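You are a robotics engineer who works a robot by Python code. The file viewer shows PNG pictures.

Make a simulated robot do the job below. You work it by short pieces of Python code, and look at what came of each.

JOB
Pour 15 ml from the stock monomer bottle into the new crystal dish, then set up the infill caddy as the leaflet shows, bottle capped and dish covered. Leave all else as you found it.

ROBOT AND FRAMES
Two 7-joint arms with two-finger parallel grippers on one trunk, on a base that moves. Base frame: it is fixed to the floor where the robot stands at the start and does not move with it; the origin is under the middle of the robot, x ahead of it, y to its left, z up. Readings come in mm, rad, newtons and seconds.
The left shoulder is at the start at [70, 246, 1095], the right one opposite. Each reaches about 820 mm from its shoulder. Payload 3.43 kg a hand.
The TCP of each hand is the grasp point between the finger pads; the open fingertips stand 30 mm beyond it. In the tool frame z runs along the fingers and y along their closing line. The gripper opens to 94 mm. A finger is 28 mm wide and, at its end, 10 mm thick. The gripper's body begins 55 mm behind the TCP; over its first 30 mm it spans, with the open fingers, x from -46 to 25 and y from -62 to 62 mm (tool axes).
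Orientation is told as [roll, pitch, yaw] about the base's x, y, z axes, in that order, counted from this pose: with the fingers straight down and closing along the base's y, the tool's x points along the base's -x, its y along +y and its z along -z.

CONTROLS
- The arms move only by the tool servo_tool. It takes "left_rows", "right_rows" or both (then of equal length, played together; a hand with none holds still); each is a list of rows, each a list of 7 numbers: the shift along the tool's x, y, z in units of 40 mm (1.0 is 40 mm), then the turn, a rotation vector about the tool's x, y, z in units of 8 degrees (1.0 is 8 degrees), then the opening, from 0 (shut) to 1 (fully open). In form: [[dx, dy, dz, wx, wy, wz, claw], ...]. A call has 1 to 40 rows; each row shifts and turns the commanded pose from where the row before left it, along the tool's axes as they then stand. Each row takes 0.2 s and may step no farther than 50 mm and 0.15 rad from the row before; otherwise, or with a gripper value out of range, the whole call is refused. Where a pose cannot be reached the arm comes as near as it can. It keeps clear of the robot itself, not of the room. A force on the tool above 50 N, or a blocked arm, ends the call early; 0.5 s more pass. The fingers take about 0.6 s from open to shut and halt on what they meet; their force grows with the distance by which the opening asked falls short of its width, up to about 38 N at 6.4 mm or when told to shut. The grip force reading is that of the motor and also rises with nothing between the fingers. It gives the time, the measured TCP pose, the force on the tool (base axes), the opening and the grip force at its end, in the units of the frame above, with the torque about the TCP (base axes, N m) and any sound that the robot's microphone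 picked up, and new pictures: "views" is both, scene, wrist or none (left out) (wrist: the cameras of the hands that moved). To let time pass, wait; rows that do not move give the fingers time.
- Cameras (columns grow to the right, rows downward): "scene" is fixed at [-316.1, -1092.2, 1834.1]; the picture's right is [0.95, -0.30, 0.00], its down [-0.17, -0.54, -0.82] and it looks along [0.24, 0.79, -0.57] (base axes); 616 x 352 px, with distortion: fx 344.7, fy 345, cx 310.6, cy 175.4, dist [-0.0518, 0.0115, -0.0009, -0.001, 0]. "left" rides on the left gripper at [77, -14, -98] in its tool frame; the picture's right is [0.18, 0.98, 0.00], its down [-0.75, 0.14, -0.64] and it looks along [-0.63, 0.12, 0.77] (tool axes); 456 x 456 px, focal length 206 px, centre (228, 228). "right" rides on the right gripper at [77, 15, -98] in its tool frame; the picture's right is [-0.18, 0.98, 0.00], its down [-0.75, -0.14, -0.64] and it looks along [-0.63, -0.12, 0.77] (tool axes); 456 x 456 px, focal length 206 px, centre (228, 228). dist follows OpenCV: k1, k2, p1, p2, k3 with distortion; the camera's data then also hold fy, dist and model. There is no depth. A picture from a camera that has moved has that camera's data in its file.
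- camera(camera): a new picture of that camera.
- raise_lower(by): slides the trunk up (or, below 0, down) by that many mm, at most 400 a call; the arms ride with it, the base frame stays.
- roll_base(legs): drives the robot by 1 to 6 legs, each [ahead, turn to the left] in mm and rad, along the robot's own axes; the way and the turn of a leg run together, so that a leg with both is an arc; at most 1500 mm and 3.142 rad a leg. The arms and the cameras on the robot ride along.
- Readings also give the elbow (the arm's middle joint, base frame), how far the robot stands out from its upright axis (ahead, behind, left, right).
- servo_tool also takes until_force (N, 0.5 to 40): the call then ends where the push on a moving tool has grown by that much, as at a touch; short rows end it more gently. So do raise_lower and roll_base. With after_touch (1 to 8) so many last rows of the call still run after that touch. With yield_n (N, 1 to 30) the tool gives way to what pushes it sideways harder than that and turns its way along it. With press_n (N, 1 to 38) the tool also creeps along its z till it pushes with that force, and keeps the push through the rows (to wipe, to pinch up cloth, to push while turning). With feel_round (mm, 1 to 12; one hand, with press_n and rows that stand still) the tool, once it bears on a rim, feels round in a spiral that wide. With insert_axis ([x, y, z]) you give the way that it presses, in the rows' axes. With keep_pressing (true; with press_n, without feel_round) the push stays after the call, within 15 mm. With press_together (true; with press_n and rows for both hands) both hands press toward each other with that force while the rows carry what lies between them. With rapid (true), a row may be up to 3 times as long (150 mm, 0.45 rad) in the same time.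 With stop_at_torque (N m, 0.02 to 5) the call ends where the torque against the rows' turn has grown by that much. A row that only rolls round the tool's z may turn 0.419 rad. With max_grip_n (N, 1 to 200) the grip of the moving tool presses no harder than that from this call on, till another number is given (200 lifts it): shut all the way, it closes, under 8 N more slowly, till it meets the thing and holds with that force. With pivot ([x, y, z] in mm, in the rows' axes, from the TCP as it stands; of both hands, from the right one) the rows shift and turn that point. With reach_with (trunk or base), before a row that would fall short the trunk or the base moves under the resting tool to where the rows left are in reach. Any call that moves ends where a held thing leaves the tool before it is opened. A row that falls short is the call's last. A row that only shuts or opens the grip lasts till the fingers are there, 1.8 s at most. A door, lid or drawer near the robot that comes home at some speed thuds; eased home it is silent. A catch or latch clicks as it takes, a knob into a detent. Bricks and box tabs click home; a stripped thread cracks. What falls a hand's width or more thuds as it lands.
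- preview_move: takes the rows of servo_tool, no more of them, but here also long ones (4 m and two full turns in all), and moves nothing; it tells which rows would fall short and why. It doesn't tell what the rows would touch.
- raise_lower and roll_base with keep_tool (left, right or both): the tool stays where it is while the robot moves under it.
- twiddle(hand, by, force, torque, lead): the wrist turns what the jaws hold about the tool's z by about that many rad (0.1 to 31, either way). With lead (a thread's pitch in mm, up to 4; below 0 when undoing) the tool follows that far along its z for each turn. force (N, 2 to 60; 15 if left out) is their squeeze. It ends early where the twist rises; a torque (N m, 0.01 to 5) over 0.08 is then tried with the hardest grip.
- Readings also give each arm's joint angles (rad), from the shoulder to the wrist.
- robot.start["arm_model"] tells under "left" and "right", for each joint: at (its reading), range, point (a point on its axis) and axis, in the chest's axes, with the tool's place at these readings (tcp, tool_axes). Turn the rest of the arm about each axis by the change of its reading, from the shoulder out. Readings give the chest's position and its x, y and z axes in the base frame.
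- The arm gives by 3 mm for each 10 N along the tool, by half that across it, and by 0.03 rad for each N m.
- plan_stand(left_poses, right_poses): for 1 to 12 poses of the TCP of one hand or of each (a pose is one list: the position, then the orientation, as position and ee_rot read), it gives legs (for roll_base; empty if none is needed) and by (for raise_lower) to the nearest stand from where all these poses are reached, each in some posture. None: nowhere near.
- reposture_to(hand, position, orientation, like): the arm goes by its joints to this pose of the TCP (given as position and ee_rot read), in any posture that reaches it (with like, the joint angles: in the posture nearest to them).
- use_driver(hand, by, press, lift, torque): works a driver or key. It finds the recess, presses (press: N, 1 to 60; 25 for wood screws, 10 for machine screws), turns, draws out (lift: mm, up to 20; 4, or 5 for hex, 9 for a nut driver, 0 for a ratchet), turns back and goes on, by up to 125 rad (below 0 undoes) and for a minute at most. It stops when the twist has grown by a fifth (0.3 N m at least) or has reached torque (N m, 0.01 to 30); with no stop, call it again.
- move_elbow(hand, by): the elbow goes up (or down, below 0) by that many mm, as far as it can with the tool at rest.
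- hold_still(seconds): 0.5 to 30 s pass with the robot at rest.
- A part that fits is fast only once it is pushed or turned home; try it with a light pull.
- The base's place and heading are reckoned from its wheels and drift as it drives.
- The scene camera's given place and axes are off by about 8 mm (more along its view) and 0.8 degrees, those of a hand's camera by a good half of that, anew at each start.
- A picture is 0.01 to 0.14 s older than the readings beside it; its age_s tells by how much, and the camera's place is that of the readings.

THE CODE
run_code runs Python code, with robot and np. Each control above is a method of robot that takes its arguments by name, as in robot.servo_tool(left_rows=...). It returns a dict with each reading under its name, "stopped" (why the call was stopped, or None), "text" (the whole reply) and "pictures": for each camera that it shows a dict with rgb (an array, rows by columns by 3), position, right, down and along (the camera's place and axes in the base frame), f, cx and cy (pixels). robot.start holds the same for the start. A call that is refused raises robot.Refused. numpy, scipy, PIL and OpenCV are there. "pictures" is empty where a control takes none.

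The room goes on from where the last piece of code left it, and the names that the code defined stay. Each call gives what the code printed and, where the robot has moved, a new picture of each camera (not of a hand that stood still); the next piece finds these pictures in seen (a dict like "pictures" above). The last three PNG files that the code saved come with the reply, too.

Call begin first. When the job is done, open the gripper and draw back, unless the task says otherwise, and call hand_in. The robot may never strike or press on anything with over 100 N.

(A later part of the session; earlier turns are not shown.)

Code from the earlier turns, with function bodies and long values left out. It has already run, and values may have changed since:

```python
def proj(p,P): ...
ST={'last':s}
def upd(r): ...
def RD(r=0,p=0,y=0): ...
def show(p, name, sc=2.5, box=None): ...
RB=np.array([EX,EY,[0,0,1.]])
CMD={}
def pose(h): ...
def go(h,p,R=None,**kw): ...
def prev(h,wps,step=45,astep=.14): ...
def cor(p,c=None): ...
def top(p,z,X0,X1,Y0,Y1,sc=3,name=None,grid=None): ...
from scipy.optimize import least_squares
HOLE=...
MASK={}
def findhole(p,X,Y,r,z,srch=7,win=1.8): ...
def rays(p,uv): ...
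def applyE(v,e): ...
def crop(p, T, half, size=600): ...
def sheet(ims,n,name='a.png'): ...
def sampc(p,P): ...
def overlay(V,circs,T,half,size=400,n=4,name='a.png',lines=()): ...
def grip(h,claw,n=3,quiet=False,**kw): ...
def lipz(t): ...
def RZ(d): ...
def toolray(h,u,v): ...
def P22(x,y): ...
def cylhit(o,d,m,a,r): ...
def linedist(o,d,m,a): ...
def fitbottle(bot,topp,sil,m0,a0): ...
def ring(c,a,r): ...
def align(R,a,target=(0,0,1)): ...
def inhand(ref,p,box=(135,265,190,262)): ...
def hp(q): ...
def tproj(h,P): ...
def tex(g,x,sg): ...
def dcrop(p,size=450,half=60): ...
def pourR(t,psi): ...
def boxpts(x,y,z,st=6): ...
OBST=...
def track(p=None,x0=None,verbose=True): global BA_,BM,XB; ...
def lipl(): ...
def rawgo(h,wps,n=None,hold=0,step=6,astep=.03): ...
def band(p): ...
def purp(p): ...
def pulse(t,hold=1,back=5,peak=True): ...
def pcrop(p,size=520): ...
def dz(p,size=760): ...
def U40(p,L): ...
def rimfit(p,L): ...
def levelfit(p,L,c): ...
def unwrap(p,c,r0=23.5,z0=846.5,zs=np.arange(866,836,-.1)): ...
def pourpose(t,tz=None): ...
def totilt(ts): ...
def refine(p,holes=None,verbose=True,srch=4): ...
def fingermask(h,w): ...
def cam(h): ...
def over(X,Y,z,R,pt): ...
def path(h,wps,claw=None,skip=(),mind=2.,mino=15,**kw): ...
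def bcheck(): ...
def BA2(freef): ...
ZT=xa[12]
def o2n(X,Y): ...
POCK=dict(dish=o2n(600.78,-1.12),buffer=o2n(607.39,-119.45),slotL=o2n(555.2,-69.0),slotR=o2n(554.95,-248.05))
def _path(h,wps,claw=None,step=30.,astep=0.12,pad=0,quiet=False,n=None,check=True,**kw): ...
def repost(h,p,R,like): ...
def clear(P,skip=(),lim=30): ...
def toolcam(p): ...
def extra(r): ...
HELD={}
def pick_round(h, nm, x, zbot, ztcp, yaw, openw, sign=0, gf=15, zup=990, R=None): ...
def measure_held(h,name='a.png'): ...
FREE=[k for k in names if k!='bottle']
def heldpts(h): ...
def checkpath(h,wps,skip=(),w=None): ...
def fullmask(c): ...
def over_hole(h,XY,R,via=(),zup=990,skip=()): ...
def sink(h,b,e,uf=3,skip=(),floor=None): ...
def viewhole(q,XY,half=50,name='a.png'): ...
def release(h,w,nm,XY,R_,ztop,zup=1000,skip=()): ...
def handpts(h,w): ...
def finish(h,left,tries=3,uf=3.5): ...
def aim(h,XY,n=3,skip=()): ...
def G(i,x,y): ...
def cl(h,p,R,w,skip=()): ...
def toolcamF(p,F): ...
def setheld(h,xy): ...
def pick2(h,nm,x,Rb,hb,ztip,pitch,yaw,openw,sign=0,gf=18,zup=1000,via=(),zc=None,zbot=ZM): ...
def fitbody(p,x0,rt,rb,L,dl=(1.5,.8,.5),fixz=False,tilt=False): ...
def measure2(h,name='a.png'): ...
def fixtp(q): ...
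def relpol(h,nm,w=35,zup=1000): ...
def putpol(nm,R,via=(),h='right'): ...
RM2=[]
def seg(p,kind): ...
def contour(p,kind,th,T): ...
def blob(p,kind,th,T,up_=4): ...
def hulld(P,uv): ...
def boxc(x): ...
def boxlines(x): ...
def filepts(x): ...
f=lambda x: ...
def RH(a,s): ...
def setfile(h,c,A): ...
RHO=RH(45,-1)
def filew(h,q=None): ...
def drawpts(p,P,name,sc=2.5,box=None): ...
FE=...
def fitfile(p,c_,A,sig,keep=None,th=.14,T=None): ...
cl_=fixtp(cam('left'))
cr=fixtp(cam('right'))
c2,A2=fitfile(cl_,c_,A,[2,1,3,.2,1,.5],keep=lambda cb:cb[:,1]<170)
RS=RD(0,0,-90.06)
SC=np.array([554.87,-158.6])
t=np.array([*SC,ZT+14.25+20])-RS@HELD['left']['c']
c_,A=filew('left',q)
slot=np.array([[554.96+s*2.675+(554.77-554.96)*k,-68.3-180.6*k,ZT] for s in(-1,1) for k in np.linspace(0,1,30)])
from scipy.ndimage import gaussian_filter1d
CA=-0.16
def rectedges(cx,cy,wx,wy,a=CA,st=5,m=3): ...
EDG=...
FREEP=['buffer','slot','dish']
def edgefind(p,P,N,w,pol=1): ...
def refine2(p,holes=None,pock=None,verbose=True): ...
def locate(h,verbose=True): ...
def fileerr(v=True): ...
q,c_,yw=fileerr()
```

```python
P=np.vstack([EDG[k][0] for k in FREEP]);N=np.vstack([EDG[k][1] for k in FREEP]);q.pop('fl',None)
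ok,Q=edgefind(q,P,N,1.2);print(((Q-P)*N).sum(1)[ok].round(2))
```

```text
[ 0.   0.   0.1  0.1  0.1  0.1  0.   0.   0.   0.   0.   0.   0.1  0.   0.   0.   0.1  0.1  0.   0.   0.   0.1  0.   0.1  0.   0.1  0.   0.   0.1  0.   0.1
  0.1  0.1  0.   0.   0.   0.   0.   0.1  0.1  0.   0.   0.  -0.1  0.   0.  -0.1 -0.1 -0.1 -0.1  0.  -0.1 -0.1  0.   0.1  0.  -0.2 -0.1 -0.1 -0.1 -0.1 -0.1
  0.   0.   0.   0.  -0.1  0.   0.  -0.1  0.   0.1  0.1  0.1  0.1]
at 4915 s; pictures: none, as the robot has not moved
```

```python
def adj(h,d,dyaw=0.,pad=3,**kw):
    p,R=CMD[h];kw.setdefault('skip',('caddy','held'));return go(h,p+np.array(d,float),RZ(dyaw)@R,pad=pad,quiet=True,check=False,**kw)
adj('left',[-2.0,.5,-18.5],.15,step=6)
for i in range(3):
    q,c_,yw=fileerr()
    if i<2: adj('left',[*((SC-c_[:2])*.7),0],-yw*.7)
def slotview(q,name='a.png'):
    sheet([top(q,ZT,540,570,-160,-55,12)],1,name)
slotview(q);show(q,'b.png',4,(150,230,300,456))
```

```text
refine2 left [] edges 58 med 0.04 [0.55 0.11 0.08] [-0.01  0.    0.02]
  file centre [ 554.74 -158.21  874.95] err [ 0.13 -0.39] yaw err 0.24 gap 1.7
 refine2 left [] edges 58 med 0.01 [0.55 0.12 0.03] [-0.01  0.01  0.02]
  file centre [ 554.77 -158.28  875.09] err [ 0.1  -0.32] yaw err 0.22 gap 1.9
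 refine2 left [] edges 58 med 0.08 [-0.19 -0.97 -0.33] [-0.02  0.02  0.03]
  file centre [ 554.91 -158.49  874.94] err [-0.04 -0.11] yaw err -0.23 gap 1.7
at 4918 s; pictures: scene, left, a.png, b.png
```

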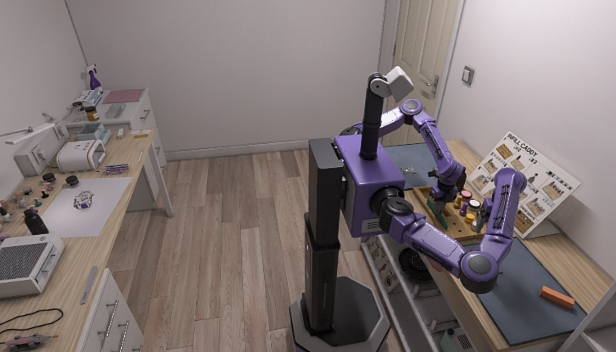

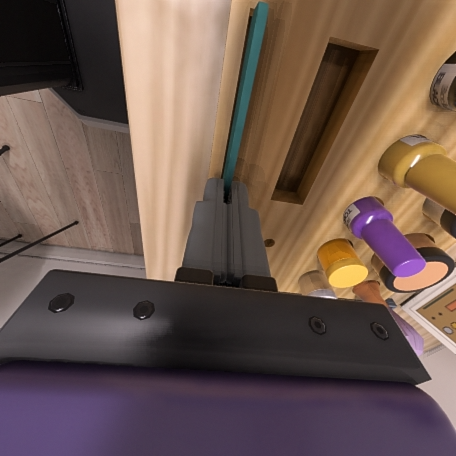

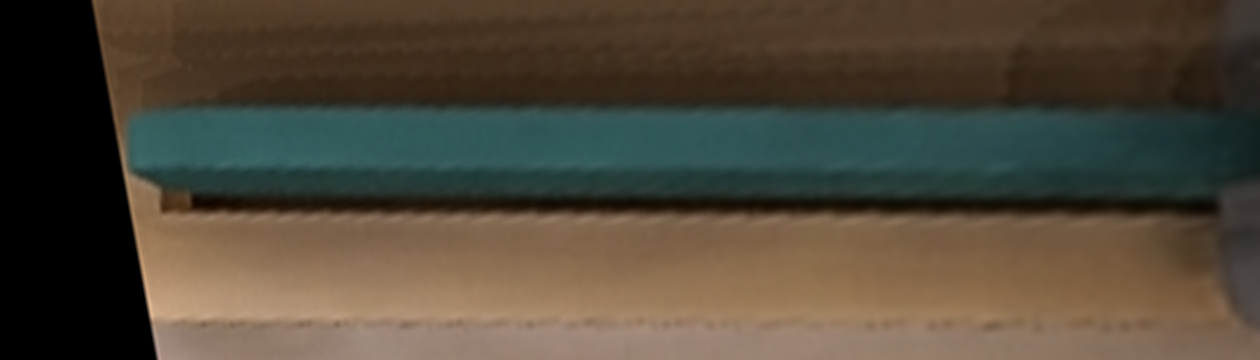

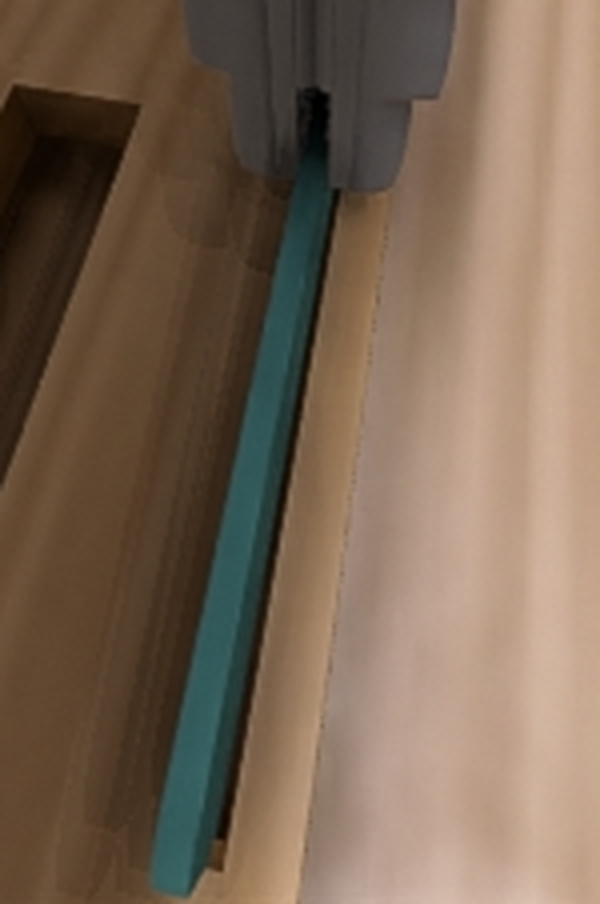

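```python
print(CMD['left'][0],q['tp_true'])
z0=pose('left')[0][2]
r=adj('left',[-.35,0,-7],pad=0,step=1,until_force=2)
r=upd(robot.hold_still(seconds=1));print('sank',z0-pose('left')[0][2],RB@r['left_mean force'],RB@r['left_moment'])
q,c_,yw=fileerr();slotview(q)
```

```text
[ 553.957 -159.914  909.64 ] [ 555.122 -159.762  909.642]
sank 7.2999999999999545 [ 0.103 -0.098 -0.36 ] [0.037 0.025 0.03 ]
 refine2 left [] edges 58 med 0.05 [ 0.31 -0.11  0.12] [-0.02  0.02  0.03]
  file centre [ 554.43 -158.7   867.18] err [0.44 0.1 ] yaw err -0.25 gap -6.0
at 4921 s; pictures: scene, left, a.png
```

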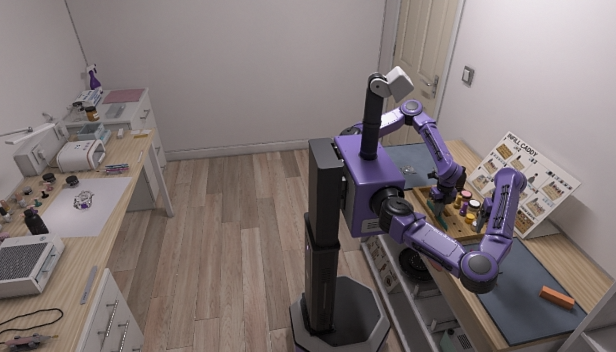

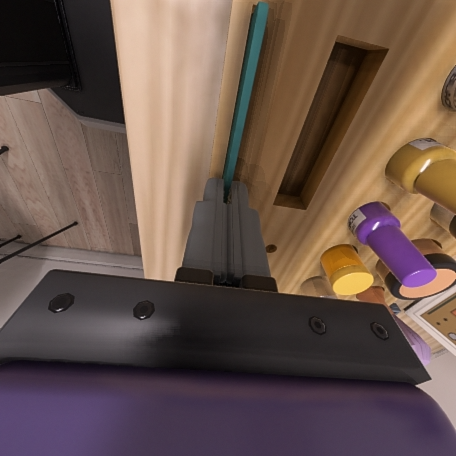

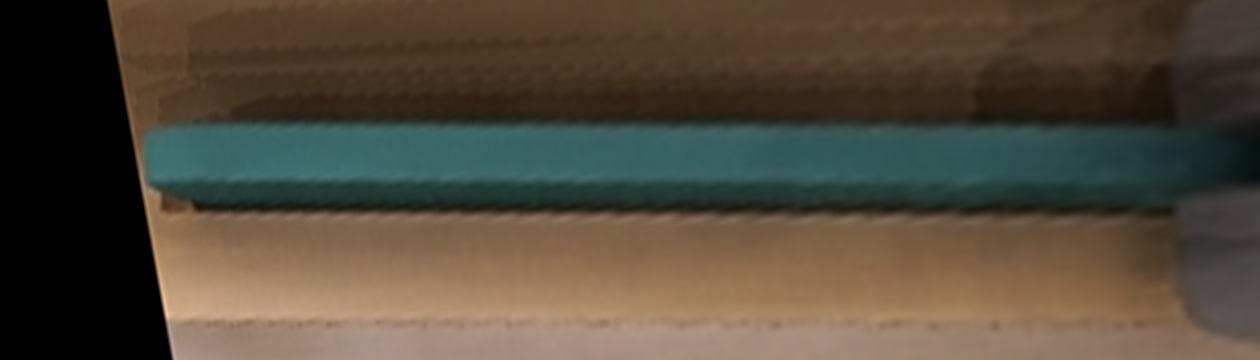

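```python
z0=pose('left')[0][2]
r=adj('left',[.15,0,-16],pad=0,step=1.2,until_force=2.5)
r=upd(robot.hold_still(seconds=1));print('sank',z0-pose('left')[0][2],RB@r['left_mean force'],RB@r['left_moment'])
q,c_,yw=fileerr();slotview(q);print('tips z',q['tp_true'][2]-29.5)
```

```text
sank 13.200000000000045 [0.377 0.459 2.41 ] [0.044 0.056 0.02 ]
 refine2 left [] edges 58 med 0.09 [ 0.22  0.6  -0.89] [-0.02  0.02  0.05]
  file centre [ 554.56 -158.51  853.15] err [ 0.31 -0.09] yaw err -0.29 gap -20.1
tips z 858.3517694467523
at 4925 s; pictures: scene, left, a.png
```

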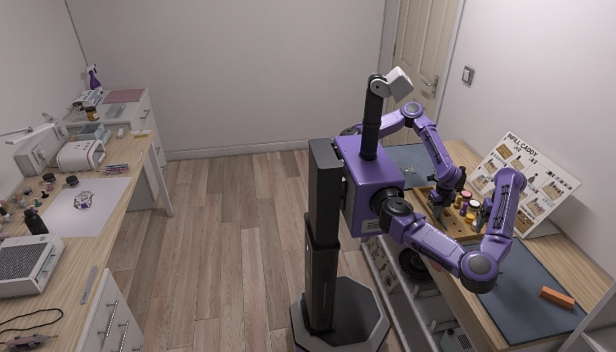

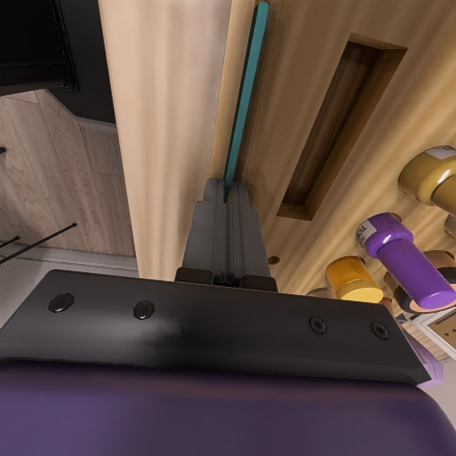

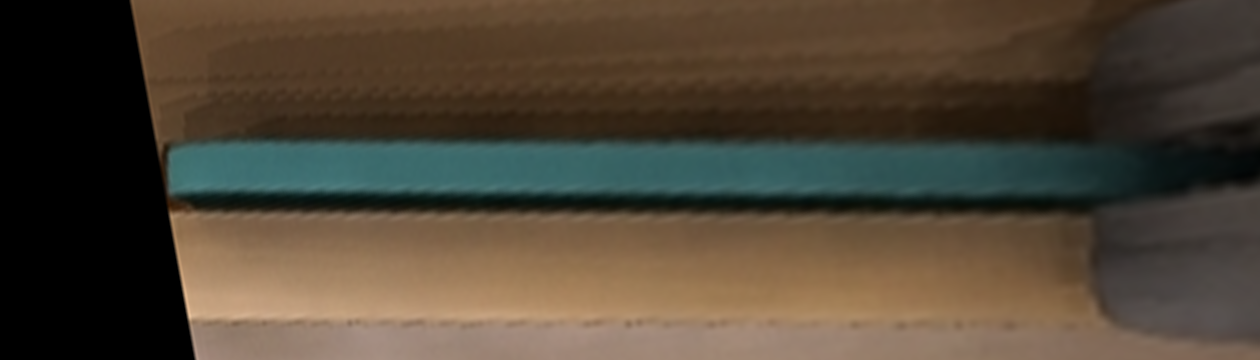

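```python
adj('left',[0,0,1.2],pad=1)
grip('left',14/94,5);HELD.pop('left')
adj('left',[0,0,25],pad=2,step=6)
q=locate('left');show(q,'a.png',3,(100,180,350,456))
FREEP=['buffer','dish']
for i,Yy in enumerate(np.arange(-72,-248,-8)): OBST['file%d'%i]=(554.9,Yy,4.5,867)
path('left',[([*CMD['left'][0][:2],1020],None),([590,200,1060],RD(0,0,-20))],pad=1,quiet=True)
RB_=RD(0,0,-48.2)
path('right',[([680,-520,1020],RD(0,0,0)),([766.2,-611.4,1000],RB_),([766.2,-611.4,915],RB_)],claw=50/94,pad=3)
c=fixtp(cam('right'));cb=blob(c,'orange',.15,[766,-611,865])
x0=np.array([766.2,-611.4,-48.2,95.3,25.4,837.8,868.9])
s_=least_squares(lambda y:hulld(proj(c,boxc(np.r_[y,x0[3:]])),cb),x0[:3],loss='soft_l1',f_scale=.5);print(s_.x,np.median(abs(s_.fun)),c['tp_true'])
xb=np.r_[s_.x,x0[3:]];overlay([c],[],[766,-611,850],60,600,1,'b.png',boxlines(xb))
for yw in(-90,90): prev('right',[([766,-611,1000],None),([640,-350,1000],RD(0,0,(yw-48)/2)),([607,-119,1000],RD(0,0,yw)),([607,-119,890],None)])
```

```text
t=4927.2 left p=[ 553.6 -160.5  888.9] rpy=[  0.    0.1 -90.2] F=[0.8 1.  1. ] M=[ 0.04 -0.01  0.01] w=14.0 g=0.2 el=[ 525.  161. 1183.] 
 refine2 left [] edges 79 med 0.09 [-0.58  1.48 -0.83] [0.   0.03 0.11]
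t=4937.9 right p=[ 766.2 -611.7  915.3] rpy=[  0.2  -0.2 -48.1] F=[0.2 0.5 0.5] M=[-0.04  0.01  0.  ] w=50.6 g=0.1 el=[ 430. -591. 1088.] 
[ 765.693 -610.876  -48.1  ] 0.3029784216888203 [ 765.77  -611.49   914.308]
every row is in reach
every row is in reach
at 4938 s; pictures: scene, right, left, a.png, b.png
```

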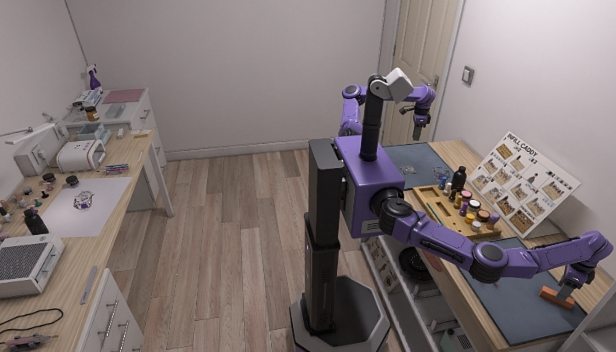

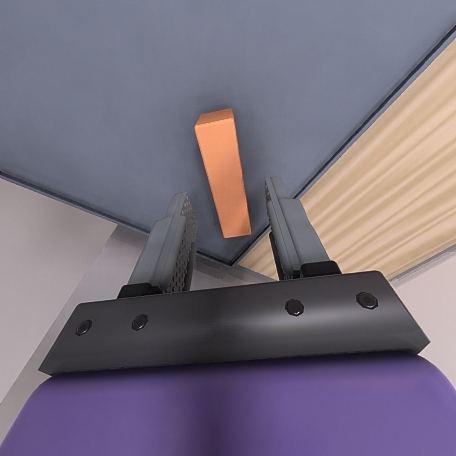

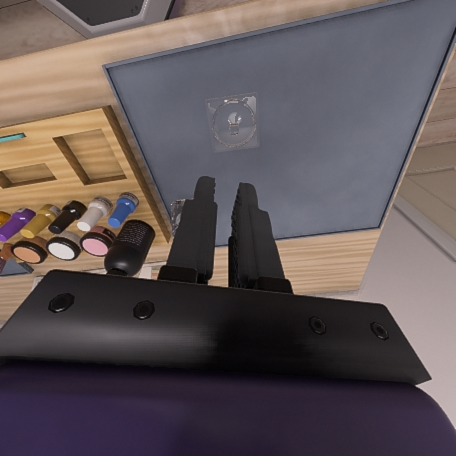

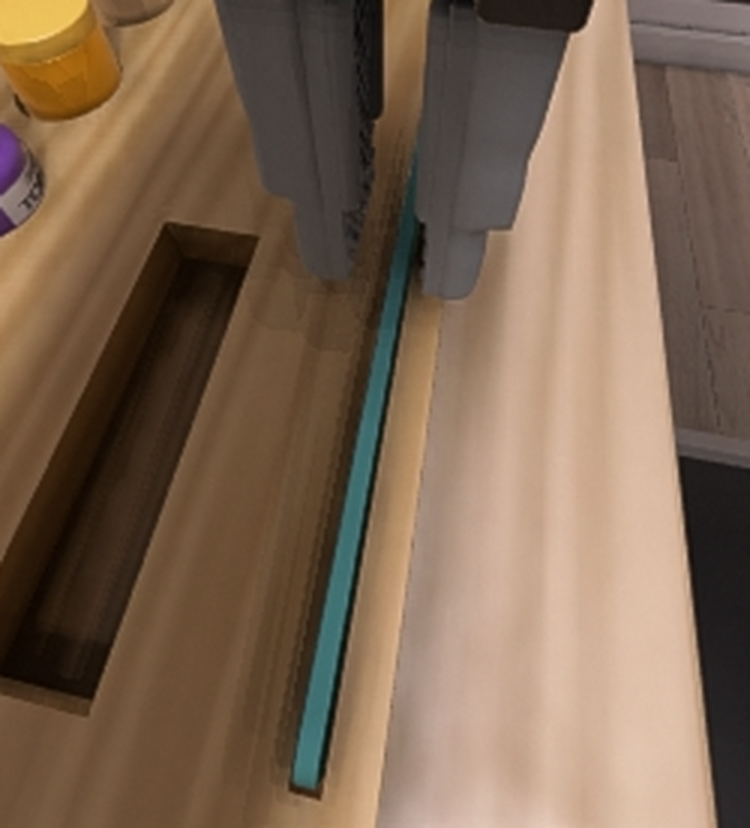

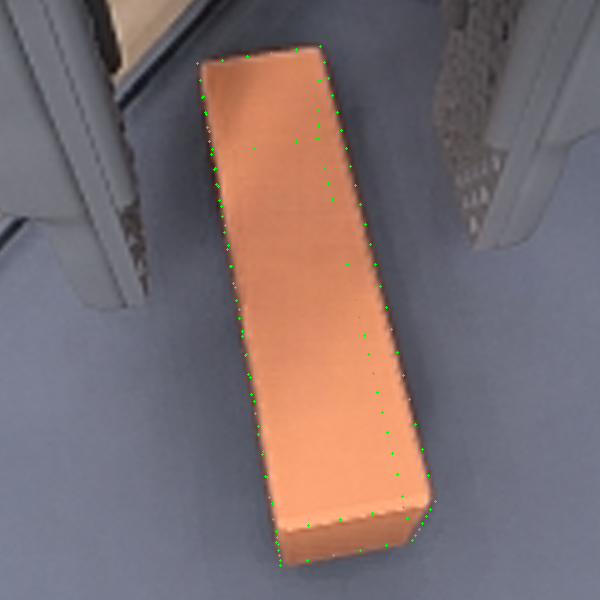

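```python
BS=tuple('buf%d'%i for i in range(4))
RB_=RD(0,0,-48.1)
r=go('right',[765.9,-611.2,889.5],RB_,step=5,until_force=4,pad=2,skip=BS);assert not r['stopped']
grip('right',0,7,max_grip_n=14);zt=pose('right')[0][2]
for k in BS: OBST.pop(k)
go('right',CMD['right'][0]+[0,0,10],None,step=5,quiet=True);go('right',[*CMD['right'][0][:2],960],None,step=20,pad=2,quiet=True)
c=cam('right');tc=toolcamF(c,RD(0,0,0));cb=blob(tc,'orange',.15,[-30,0,868.9-zt])
x0=np.array([0,.6,0,95.3,25.4,837.8-zt,868.9-zt])
s_=least_squares(lambda y:hulld(proj(tc,boxc(np.r_[y[:3],x0[3:5],x0[5:]+y[3]])),cb),[*x0[:3],0],loss='soft_l1',f_scale=.5);print(s_.x,np.median(abs(s_.fun)),zt)
xh=np.r_[s_.x[:3],x0[3:5],x0[5:]+s_.x[3]];overlay([tc],[],[0,0,-30],60,800,1,'b.png',boxlines(xh))
```

```text
t=4939.7 right p=[ 763.9 -611.4  890.1] rpy=[  0.2  -0.2 -48.1] F=[ 1.1 -0.2 -0.5] M=[ 0.    0.   -0.04] w=50.6 g=0.0 el=[ 428. -593. 1080.] 
t=4943.3 right p=[ 765.9 -611.7  890.4] rpy=[  0.1  -0.2 -48.1] F=[0.2 0.2 1. ] M=[-0.01  0.01  0.02] w=24.3 g=11.2 el=[ 433. -593. 1081.] 
[ 1.091  0.7   -0.373  1.425] 0.19060687275492683 890.4
at 4945 s; pictures: scene, right, b.png
```

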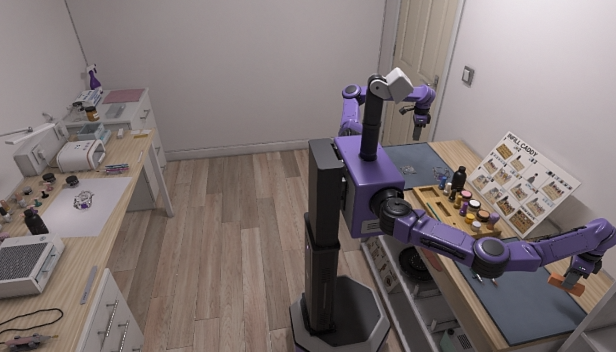

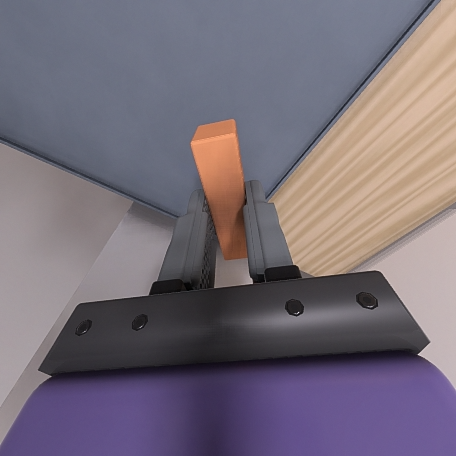

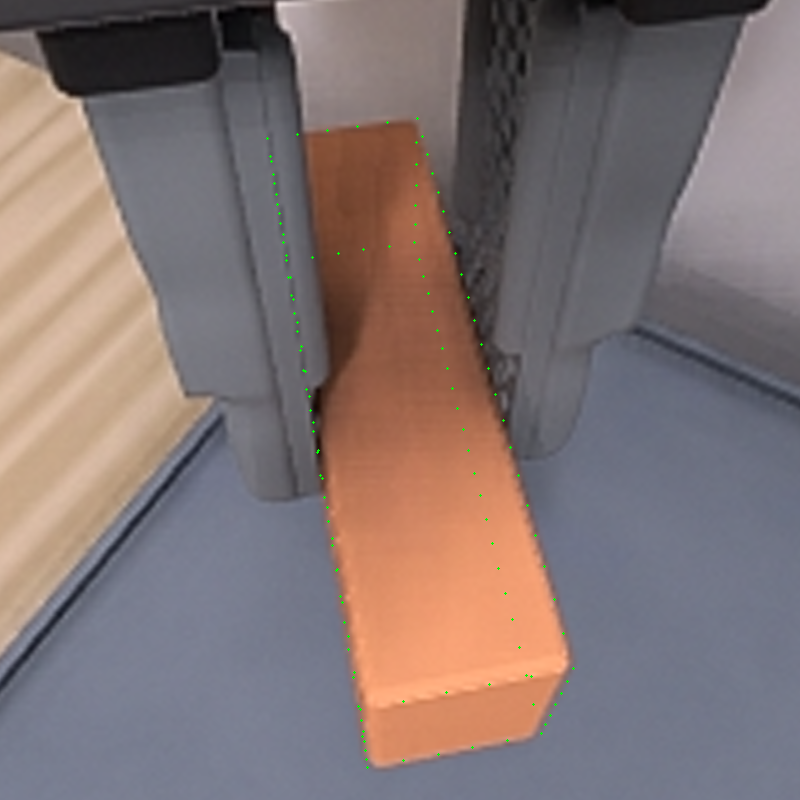

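```python
F0=RD(0,0,0)
HELD['right']=dict(nm='buffer',bot=F0.T@np.array([xh[0],xh[1],xh[5]]),ax=F0.T@RZ(xh[2])[:,0],pts=(boxpts((-47.6,47.6),(-12.7,12.7),(xh[5],xh[6]),8)+[xh[0],xh[1],0])@F0)
def boxerr(h,XY,yaw0,v=True):
    q=locate(h,v);H=HELD[h];b=q['tp_true']+q['tR_true']@H['bot'];a=q['tR_true']@H['ax'];yw=(np.degrees(np.arctan2(a[1],a[0]))-yaw0+45)%90-45
    print('  bottom',b.round(2),'err',(np.array(XY)-b[:2]).round(2),'yaw err %.2f'%yw);return q,b,yw
R=RD(0,0,90.2);PB=POCK['buffer'];t=np.array([*PB,ZT+3])-R@HELD['right']['bot']
path('right',[([720,-540,1000],RD(0,0,-30)),([640,-350,1000],RD(0,0,40)),([t[0],t[1],1000],R)],quiet=True,step=25)
go('right',t+[0,0,12],R,step=18,quiet=True);go('right',t,R,step=5,pad=3,quiet=True,skip=('caddy',))
for i in range(3):
    q,b,yw=boxerr('right',PB,89.84)
    if i<2: adj('right',[*((PB-b[:2])*(.8 if i==0 else .6)),0],-yw*.6)
top(q,ZT,580,635,-185,-100,10,'a.png');show(q,'b.png',3,(100,180,350,456))
```

```text
refine2 right ['mag'] edges 0 med 0.09 [ 1.15 -0.57 -0.95] [ 0.01 -0.    0.02]
  bottom [ 608.64 -117.91  861.82] err [-1.01 -1.23] yaw err 0.04
 refine2 right ['mag'] edges 0 med 0.10 [ 0.52 -0.4  -0.72] [ 0.01 -0.    0.01]
  bottom [ 607.6  -118.66  861.14] err [ 0.03 -0.48] yaw err 0.04
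 refine2 right ['mag'] edges 0 med 0.10 [ 0.53 -0.43 -0.84] [ 0.01 -0.    0.02]
  bottom [ 607.61 -118.69  861.12] err [ 0.02 -0.45] yaw err 0.04
at 4956 s; pictures: scene, right, a.png, b.png
```

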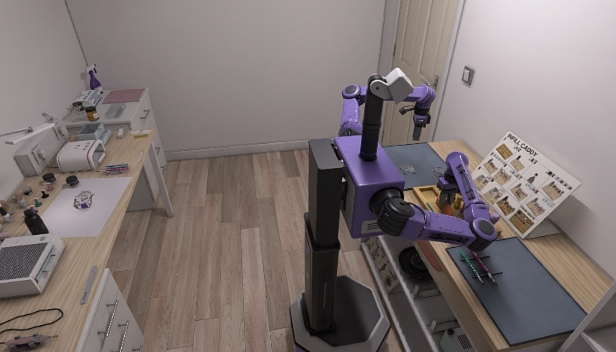

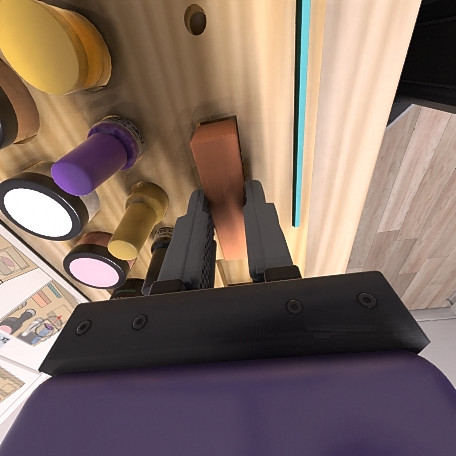

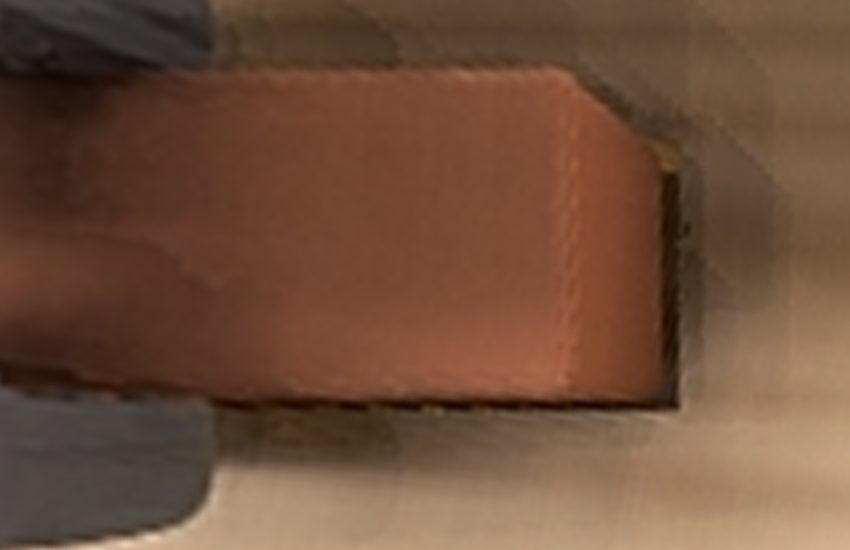

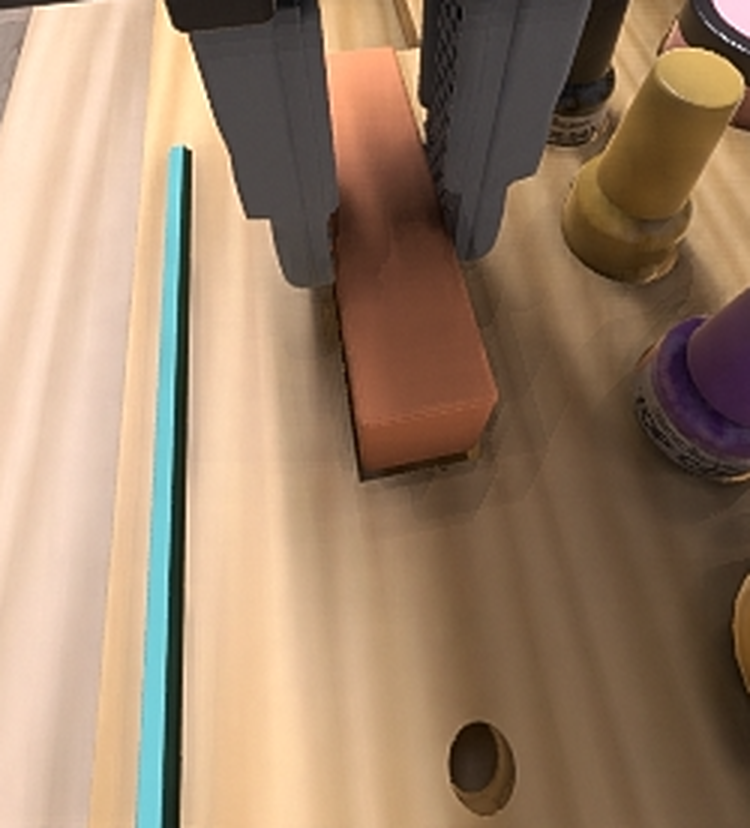

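```python
left=sink('right',b,np.array([0,-1.0]),uf=2.5)
q,b,yw=boxerr('right',PB,89.84);top(q,ZT,580,635,-185,-100,10,'a.png');print('tips',q['tp_true'][2]-29.5)
```

```text
t=4957.6 right p=[ 605.9 -121.1  906.2] rpy=[-0.1  0.2 90.1] F=[ 0.4 -0.1  0.5] M=[0.   0.   0.01] w=24.3 g=11.2 el=[ 521. -438. 1024.] STOP: stopped in row 7 (right hand): the force on the tool changed by as much as was asked; the commanded pose now lies on the row's line, as far along as the tool got
  sank 7.9 of 23.1 F [0.1 0.2 0.1]
 refine2 right ['mag'] edges 4 med 0.10 [ 0.7  -0.16  0.63] [ 0.02 -0.01  0.03]
  bottom [ 607.12 -119.21  855.59] err [0.51 0.07] yaw err 0.06
tips 877.2667941930615
at 4959 s; pictures: scene, right, a.png
```

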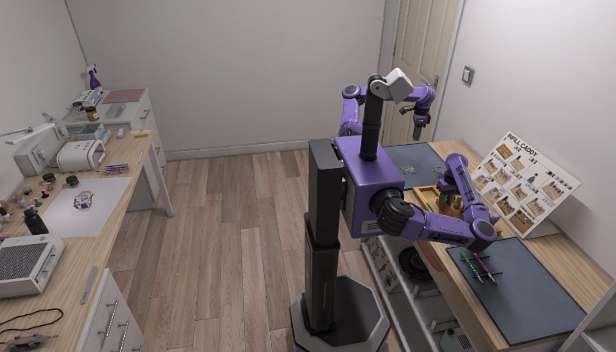

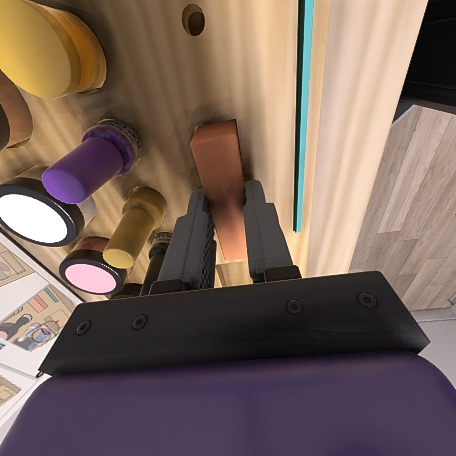

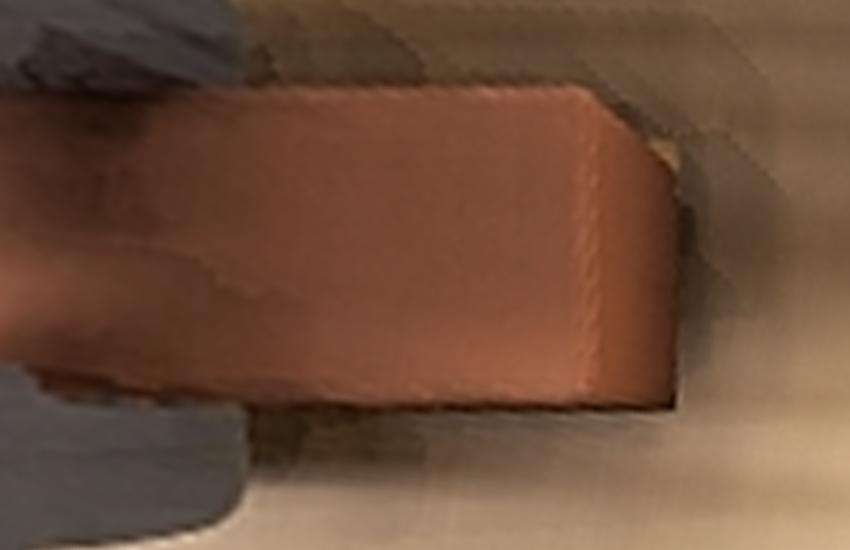

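```python
left=sink('right',b,np.array([.6,0.1]),uf=3.5)
q,b,yw=boxerr('right',PB,89.84);top(q,ZT,580,635,-185,-100,10,'a.png');print('tips',q['tp_true'][2]-29.5)
```

```text
t=4962.2 right p=[ 606.3 -121.2  890.8] rpy=[-0.   0.1 90.3] F=[ 0.3 -0.7  1.8] M=[ 0.05 -0.01  0.02] w=24.3 g=11.5 el=[ 519. -439. 1011.] STOP: stopped in row 14 (right hand): the force on the tool changed by as much as was asked; the commanded pose now lies on the row's line, as far along as the tool got
  sank 15.5 of 17.6 F [-0.2 -0.1  1. ]
 refine2 right ['mag'] edges 0 med 0.03 [ 1.65 -0.1   0.03] [-0.   -0.    0.02]
  bottom [ 607.68 -119.37  837.98] err [-0.05  0.23] yaw err -0.04
tips 859.6574200660259
at 4963 s; pictures: scene, right, a.png
```

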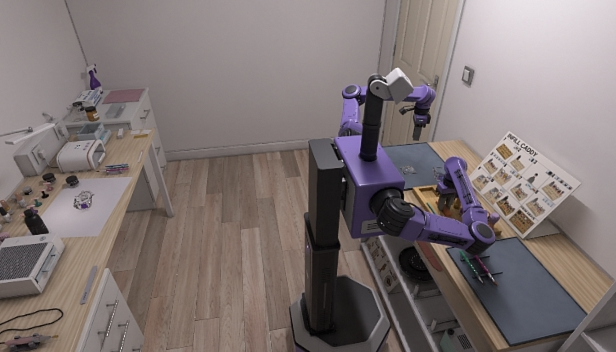

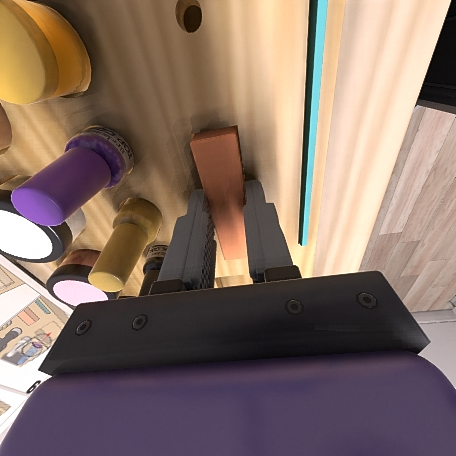

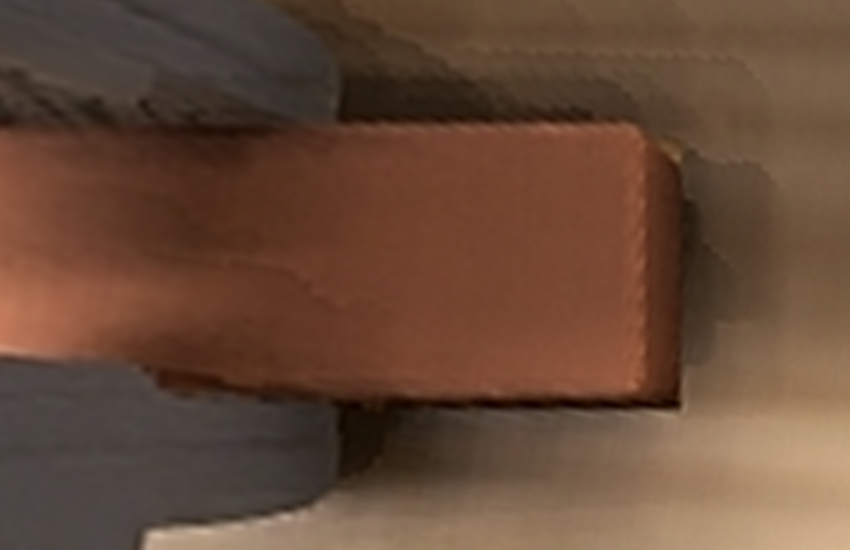

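```python
adj('right',[0,0,.6],pad=1)
grip('right',36/94,5,quiet=True);HELD.pop('right')
adj('right',[0,0,30],pad=0,step=8);go('right',[*CMD['right'][0][:2],1000],None,pad=2,quiet=True)
FREEP=['dish']
for i,Yy in enumerate((-84,-107,-131,-154)): OBST['buf%d'%i]=(607.6,Yy,17,870)
c=cam('right');show(c,'b.png',2)
ang=np.linspace(0,2*np.pi,24,endpoint=False)
def cylpts(a,b,r):
    a=np.array(a,float);b=np.array(b,float);d=(b-a)/np.linalg.norm(b-a);u=np.cross(d,[1.,0,0] if abs(d[0])<.8 else [0,1.,0]);u/=np.linalg.norm(u);v=np.cross(d,u)
    C=r*(np.cos(ang)[:,None]*u+np.sin(ang)[:,None]*v);return np.vstack([a+C,b+C])
BR={}
for nm,X,Y0,Y1 in(('mag',602,-347,-470),('green',556,-343,-466)):
    V=[(p,blob(p,nm,.2 if nm=='mag' else .2,[X,-400,848])) for p in (RM2[0],RM2[1],RM2[6])];V=[(p,c) for p,c in V if c is not None];print([len(c) for p,c in V])
    f=lambda x:np.concatenate([hulld(proj(p,cylpts(x[:3],x[3:6],x[6])),c) for p,c in V])
    s_=least_squares(f,[X,Y0,848,X,Y1,848,4.75],loss='soft_l1',f_scale=.5);BR[nm]=s_.x;print(nm,s_.x.round(2),np.median(abs(s_.fun)))
sheet([crop(p,[X,-386,845],50,450) for X in(602,556) for p in (RM2[0],RM2[1],RM2[6])],3,'a.png')
```

```text
[339, 376]
mag [ 599.13 -271.25  858.7   599.37 -467.98  861.      4.81] 0.6666318575619954
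[413, 444, 344]
green [ 556.17 -347.63  840.88  556.09 -466.55  841.48    4.94] 0.623156825730149
at 4968 s; pictures: scene, right, b.png, a.png
```

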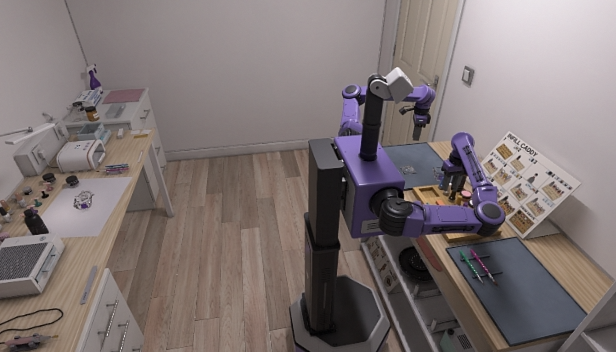

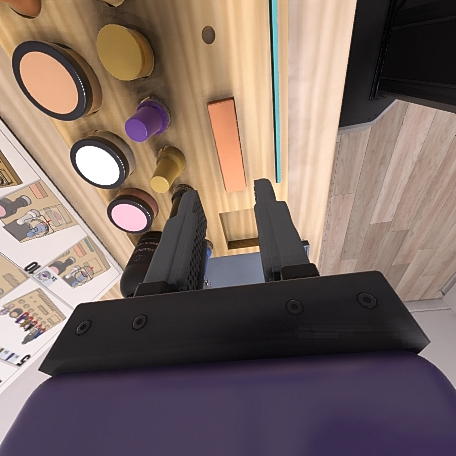

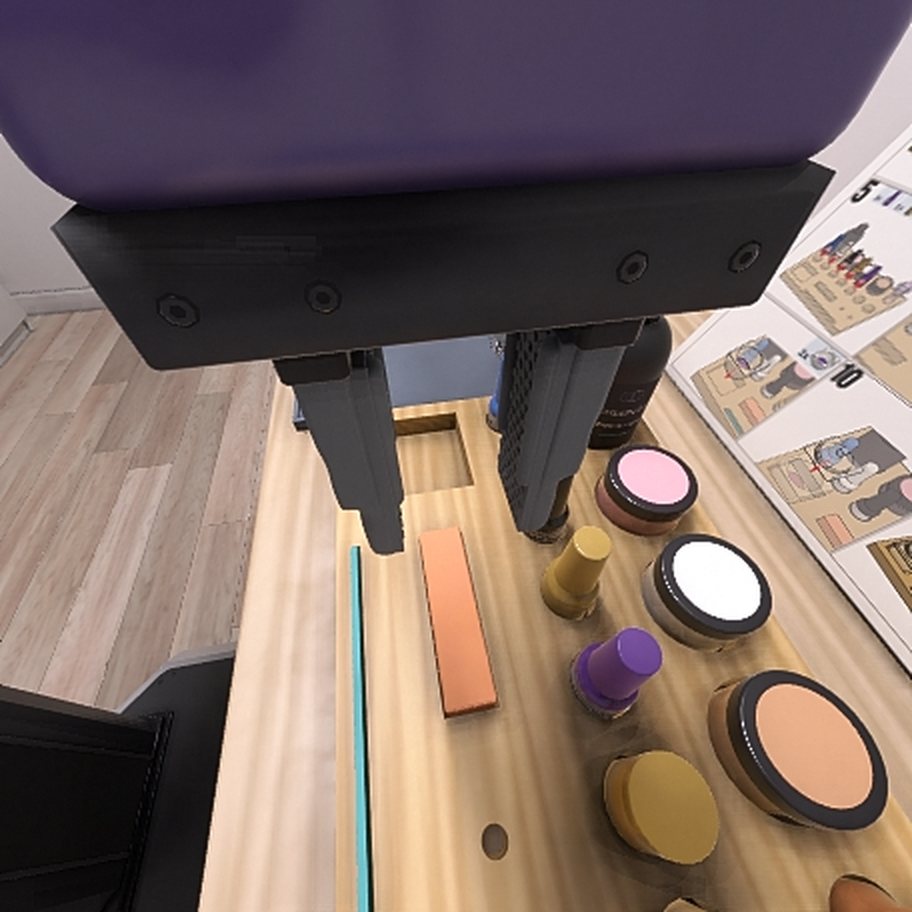

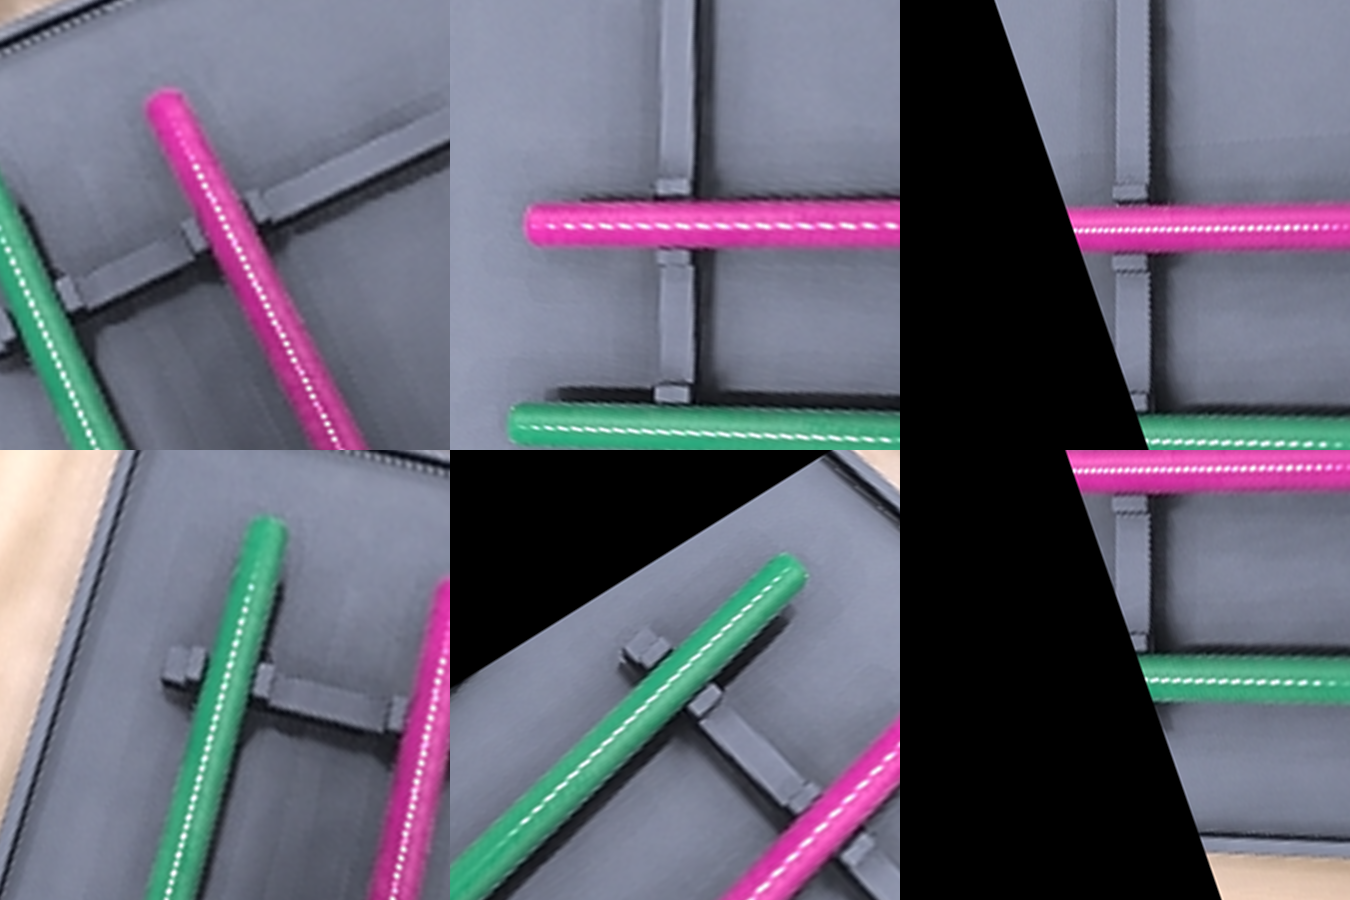

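```python
RM3=[]
for p,R in [((690,-370,985),RD(0,0,90)),((690,-400,950),RD(-20,0,90)),((520,-390,960),RD(10,0,90))]:
    go('right',p,R,claw=1,pad=3,quiet=True);RM3.append(cam('right'))
sheet([c['rgb'][::-1,::-1] for c in RM3],3,'b.png')
for nm,X,Y0,Y1 in(('mag',602,-347,-470),('green',556,-343,-466)):
    V=[(p,blob(p,nm,.2,[X,-430,846])) for p in (RM2[0],RM2[1],*RM3)];V=[(p,c) for p,c in V if c is not None];print([len(c) for p,c in V])
    f=lambda x:np.concatenate([hulld(proj(p,cylpts(x[:3],x[3:6],x[6])),c) for p,c in V])
    s_=least_squares(f,[X,Y0,848,X,Y1,848,4.75],loss='soft_l1',f_scale=.5);BR[nm]=s_.x;print(nm,s_.x.round(2),np.median(abs(s_.fun)))
sheet([crop(p,[X,-430,845],100,600) for X in(580,) for p in RM3],3,'a.png')
```

```text
[339, 357, 404, 582, 303]
mag [ 601.53 -349.67  853.34  599.99 -467.35  850.64    5.02] 0.7667352764454449
[444, 397, 350]
green [ 557.69 -351.52  852.23  556.28 -463.56  850.65    4.57] 0.9062586336810767
at 4974 s; pictures: scene, right, b.png, a.png
```

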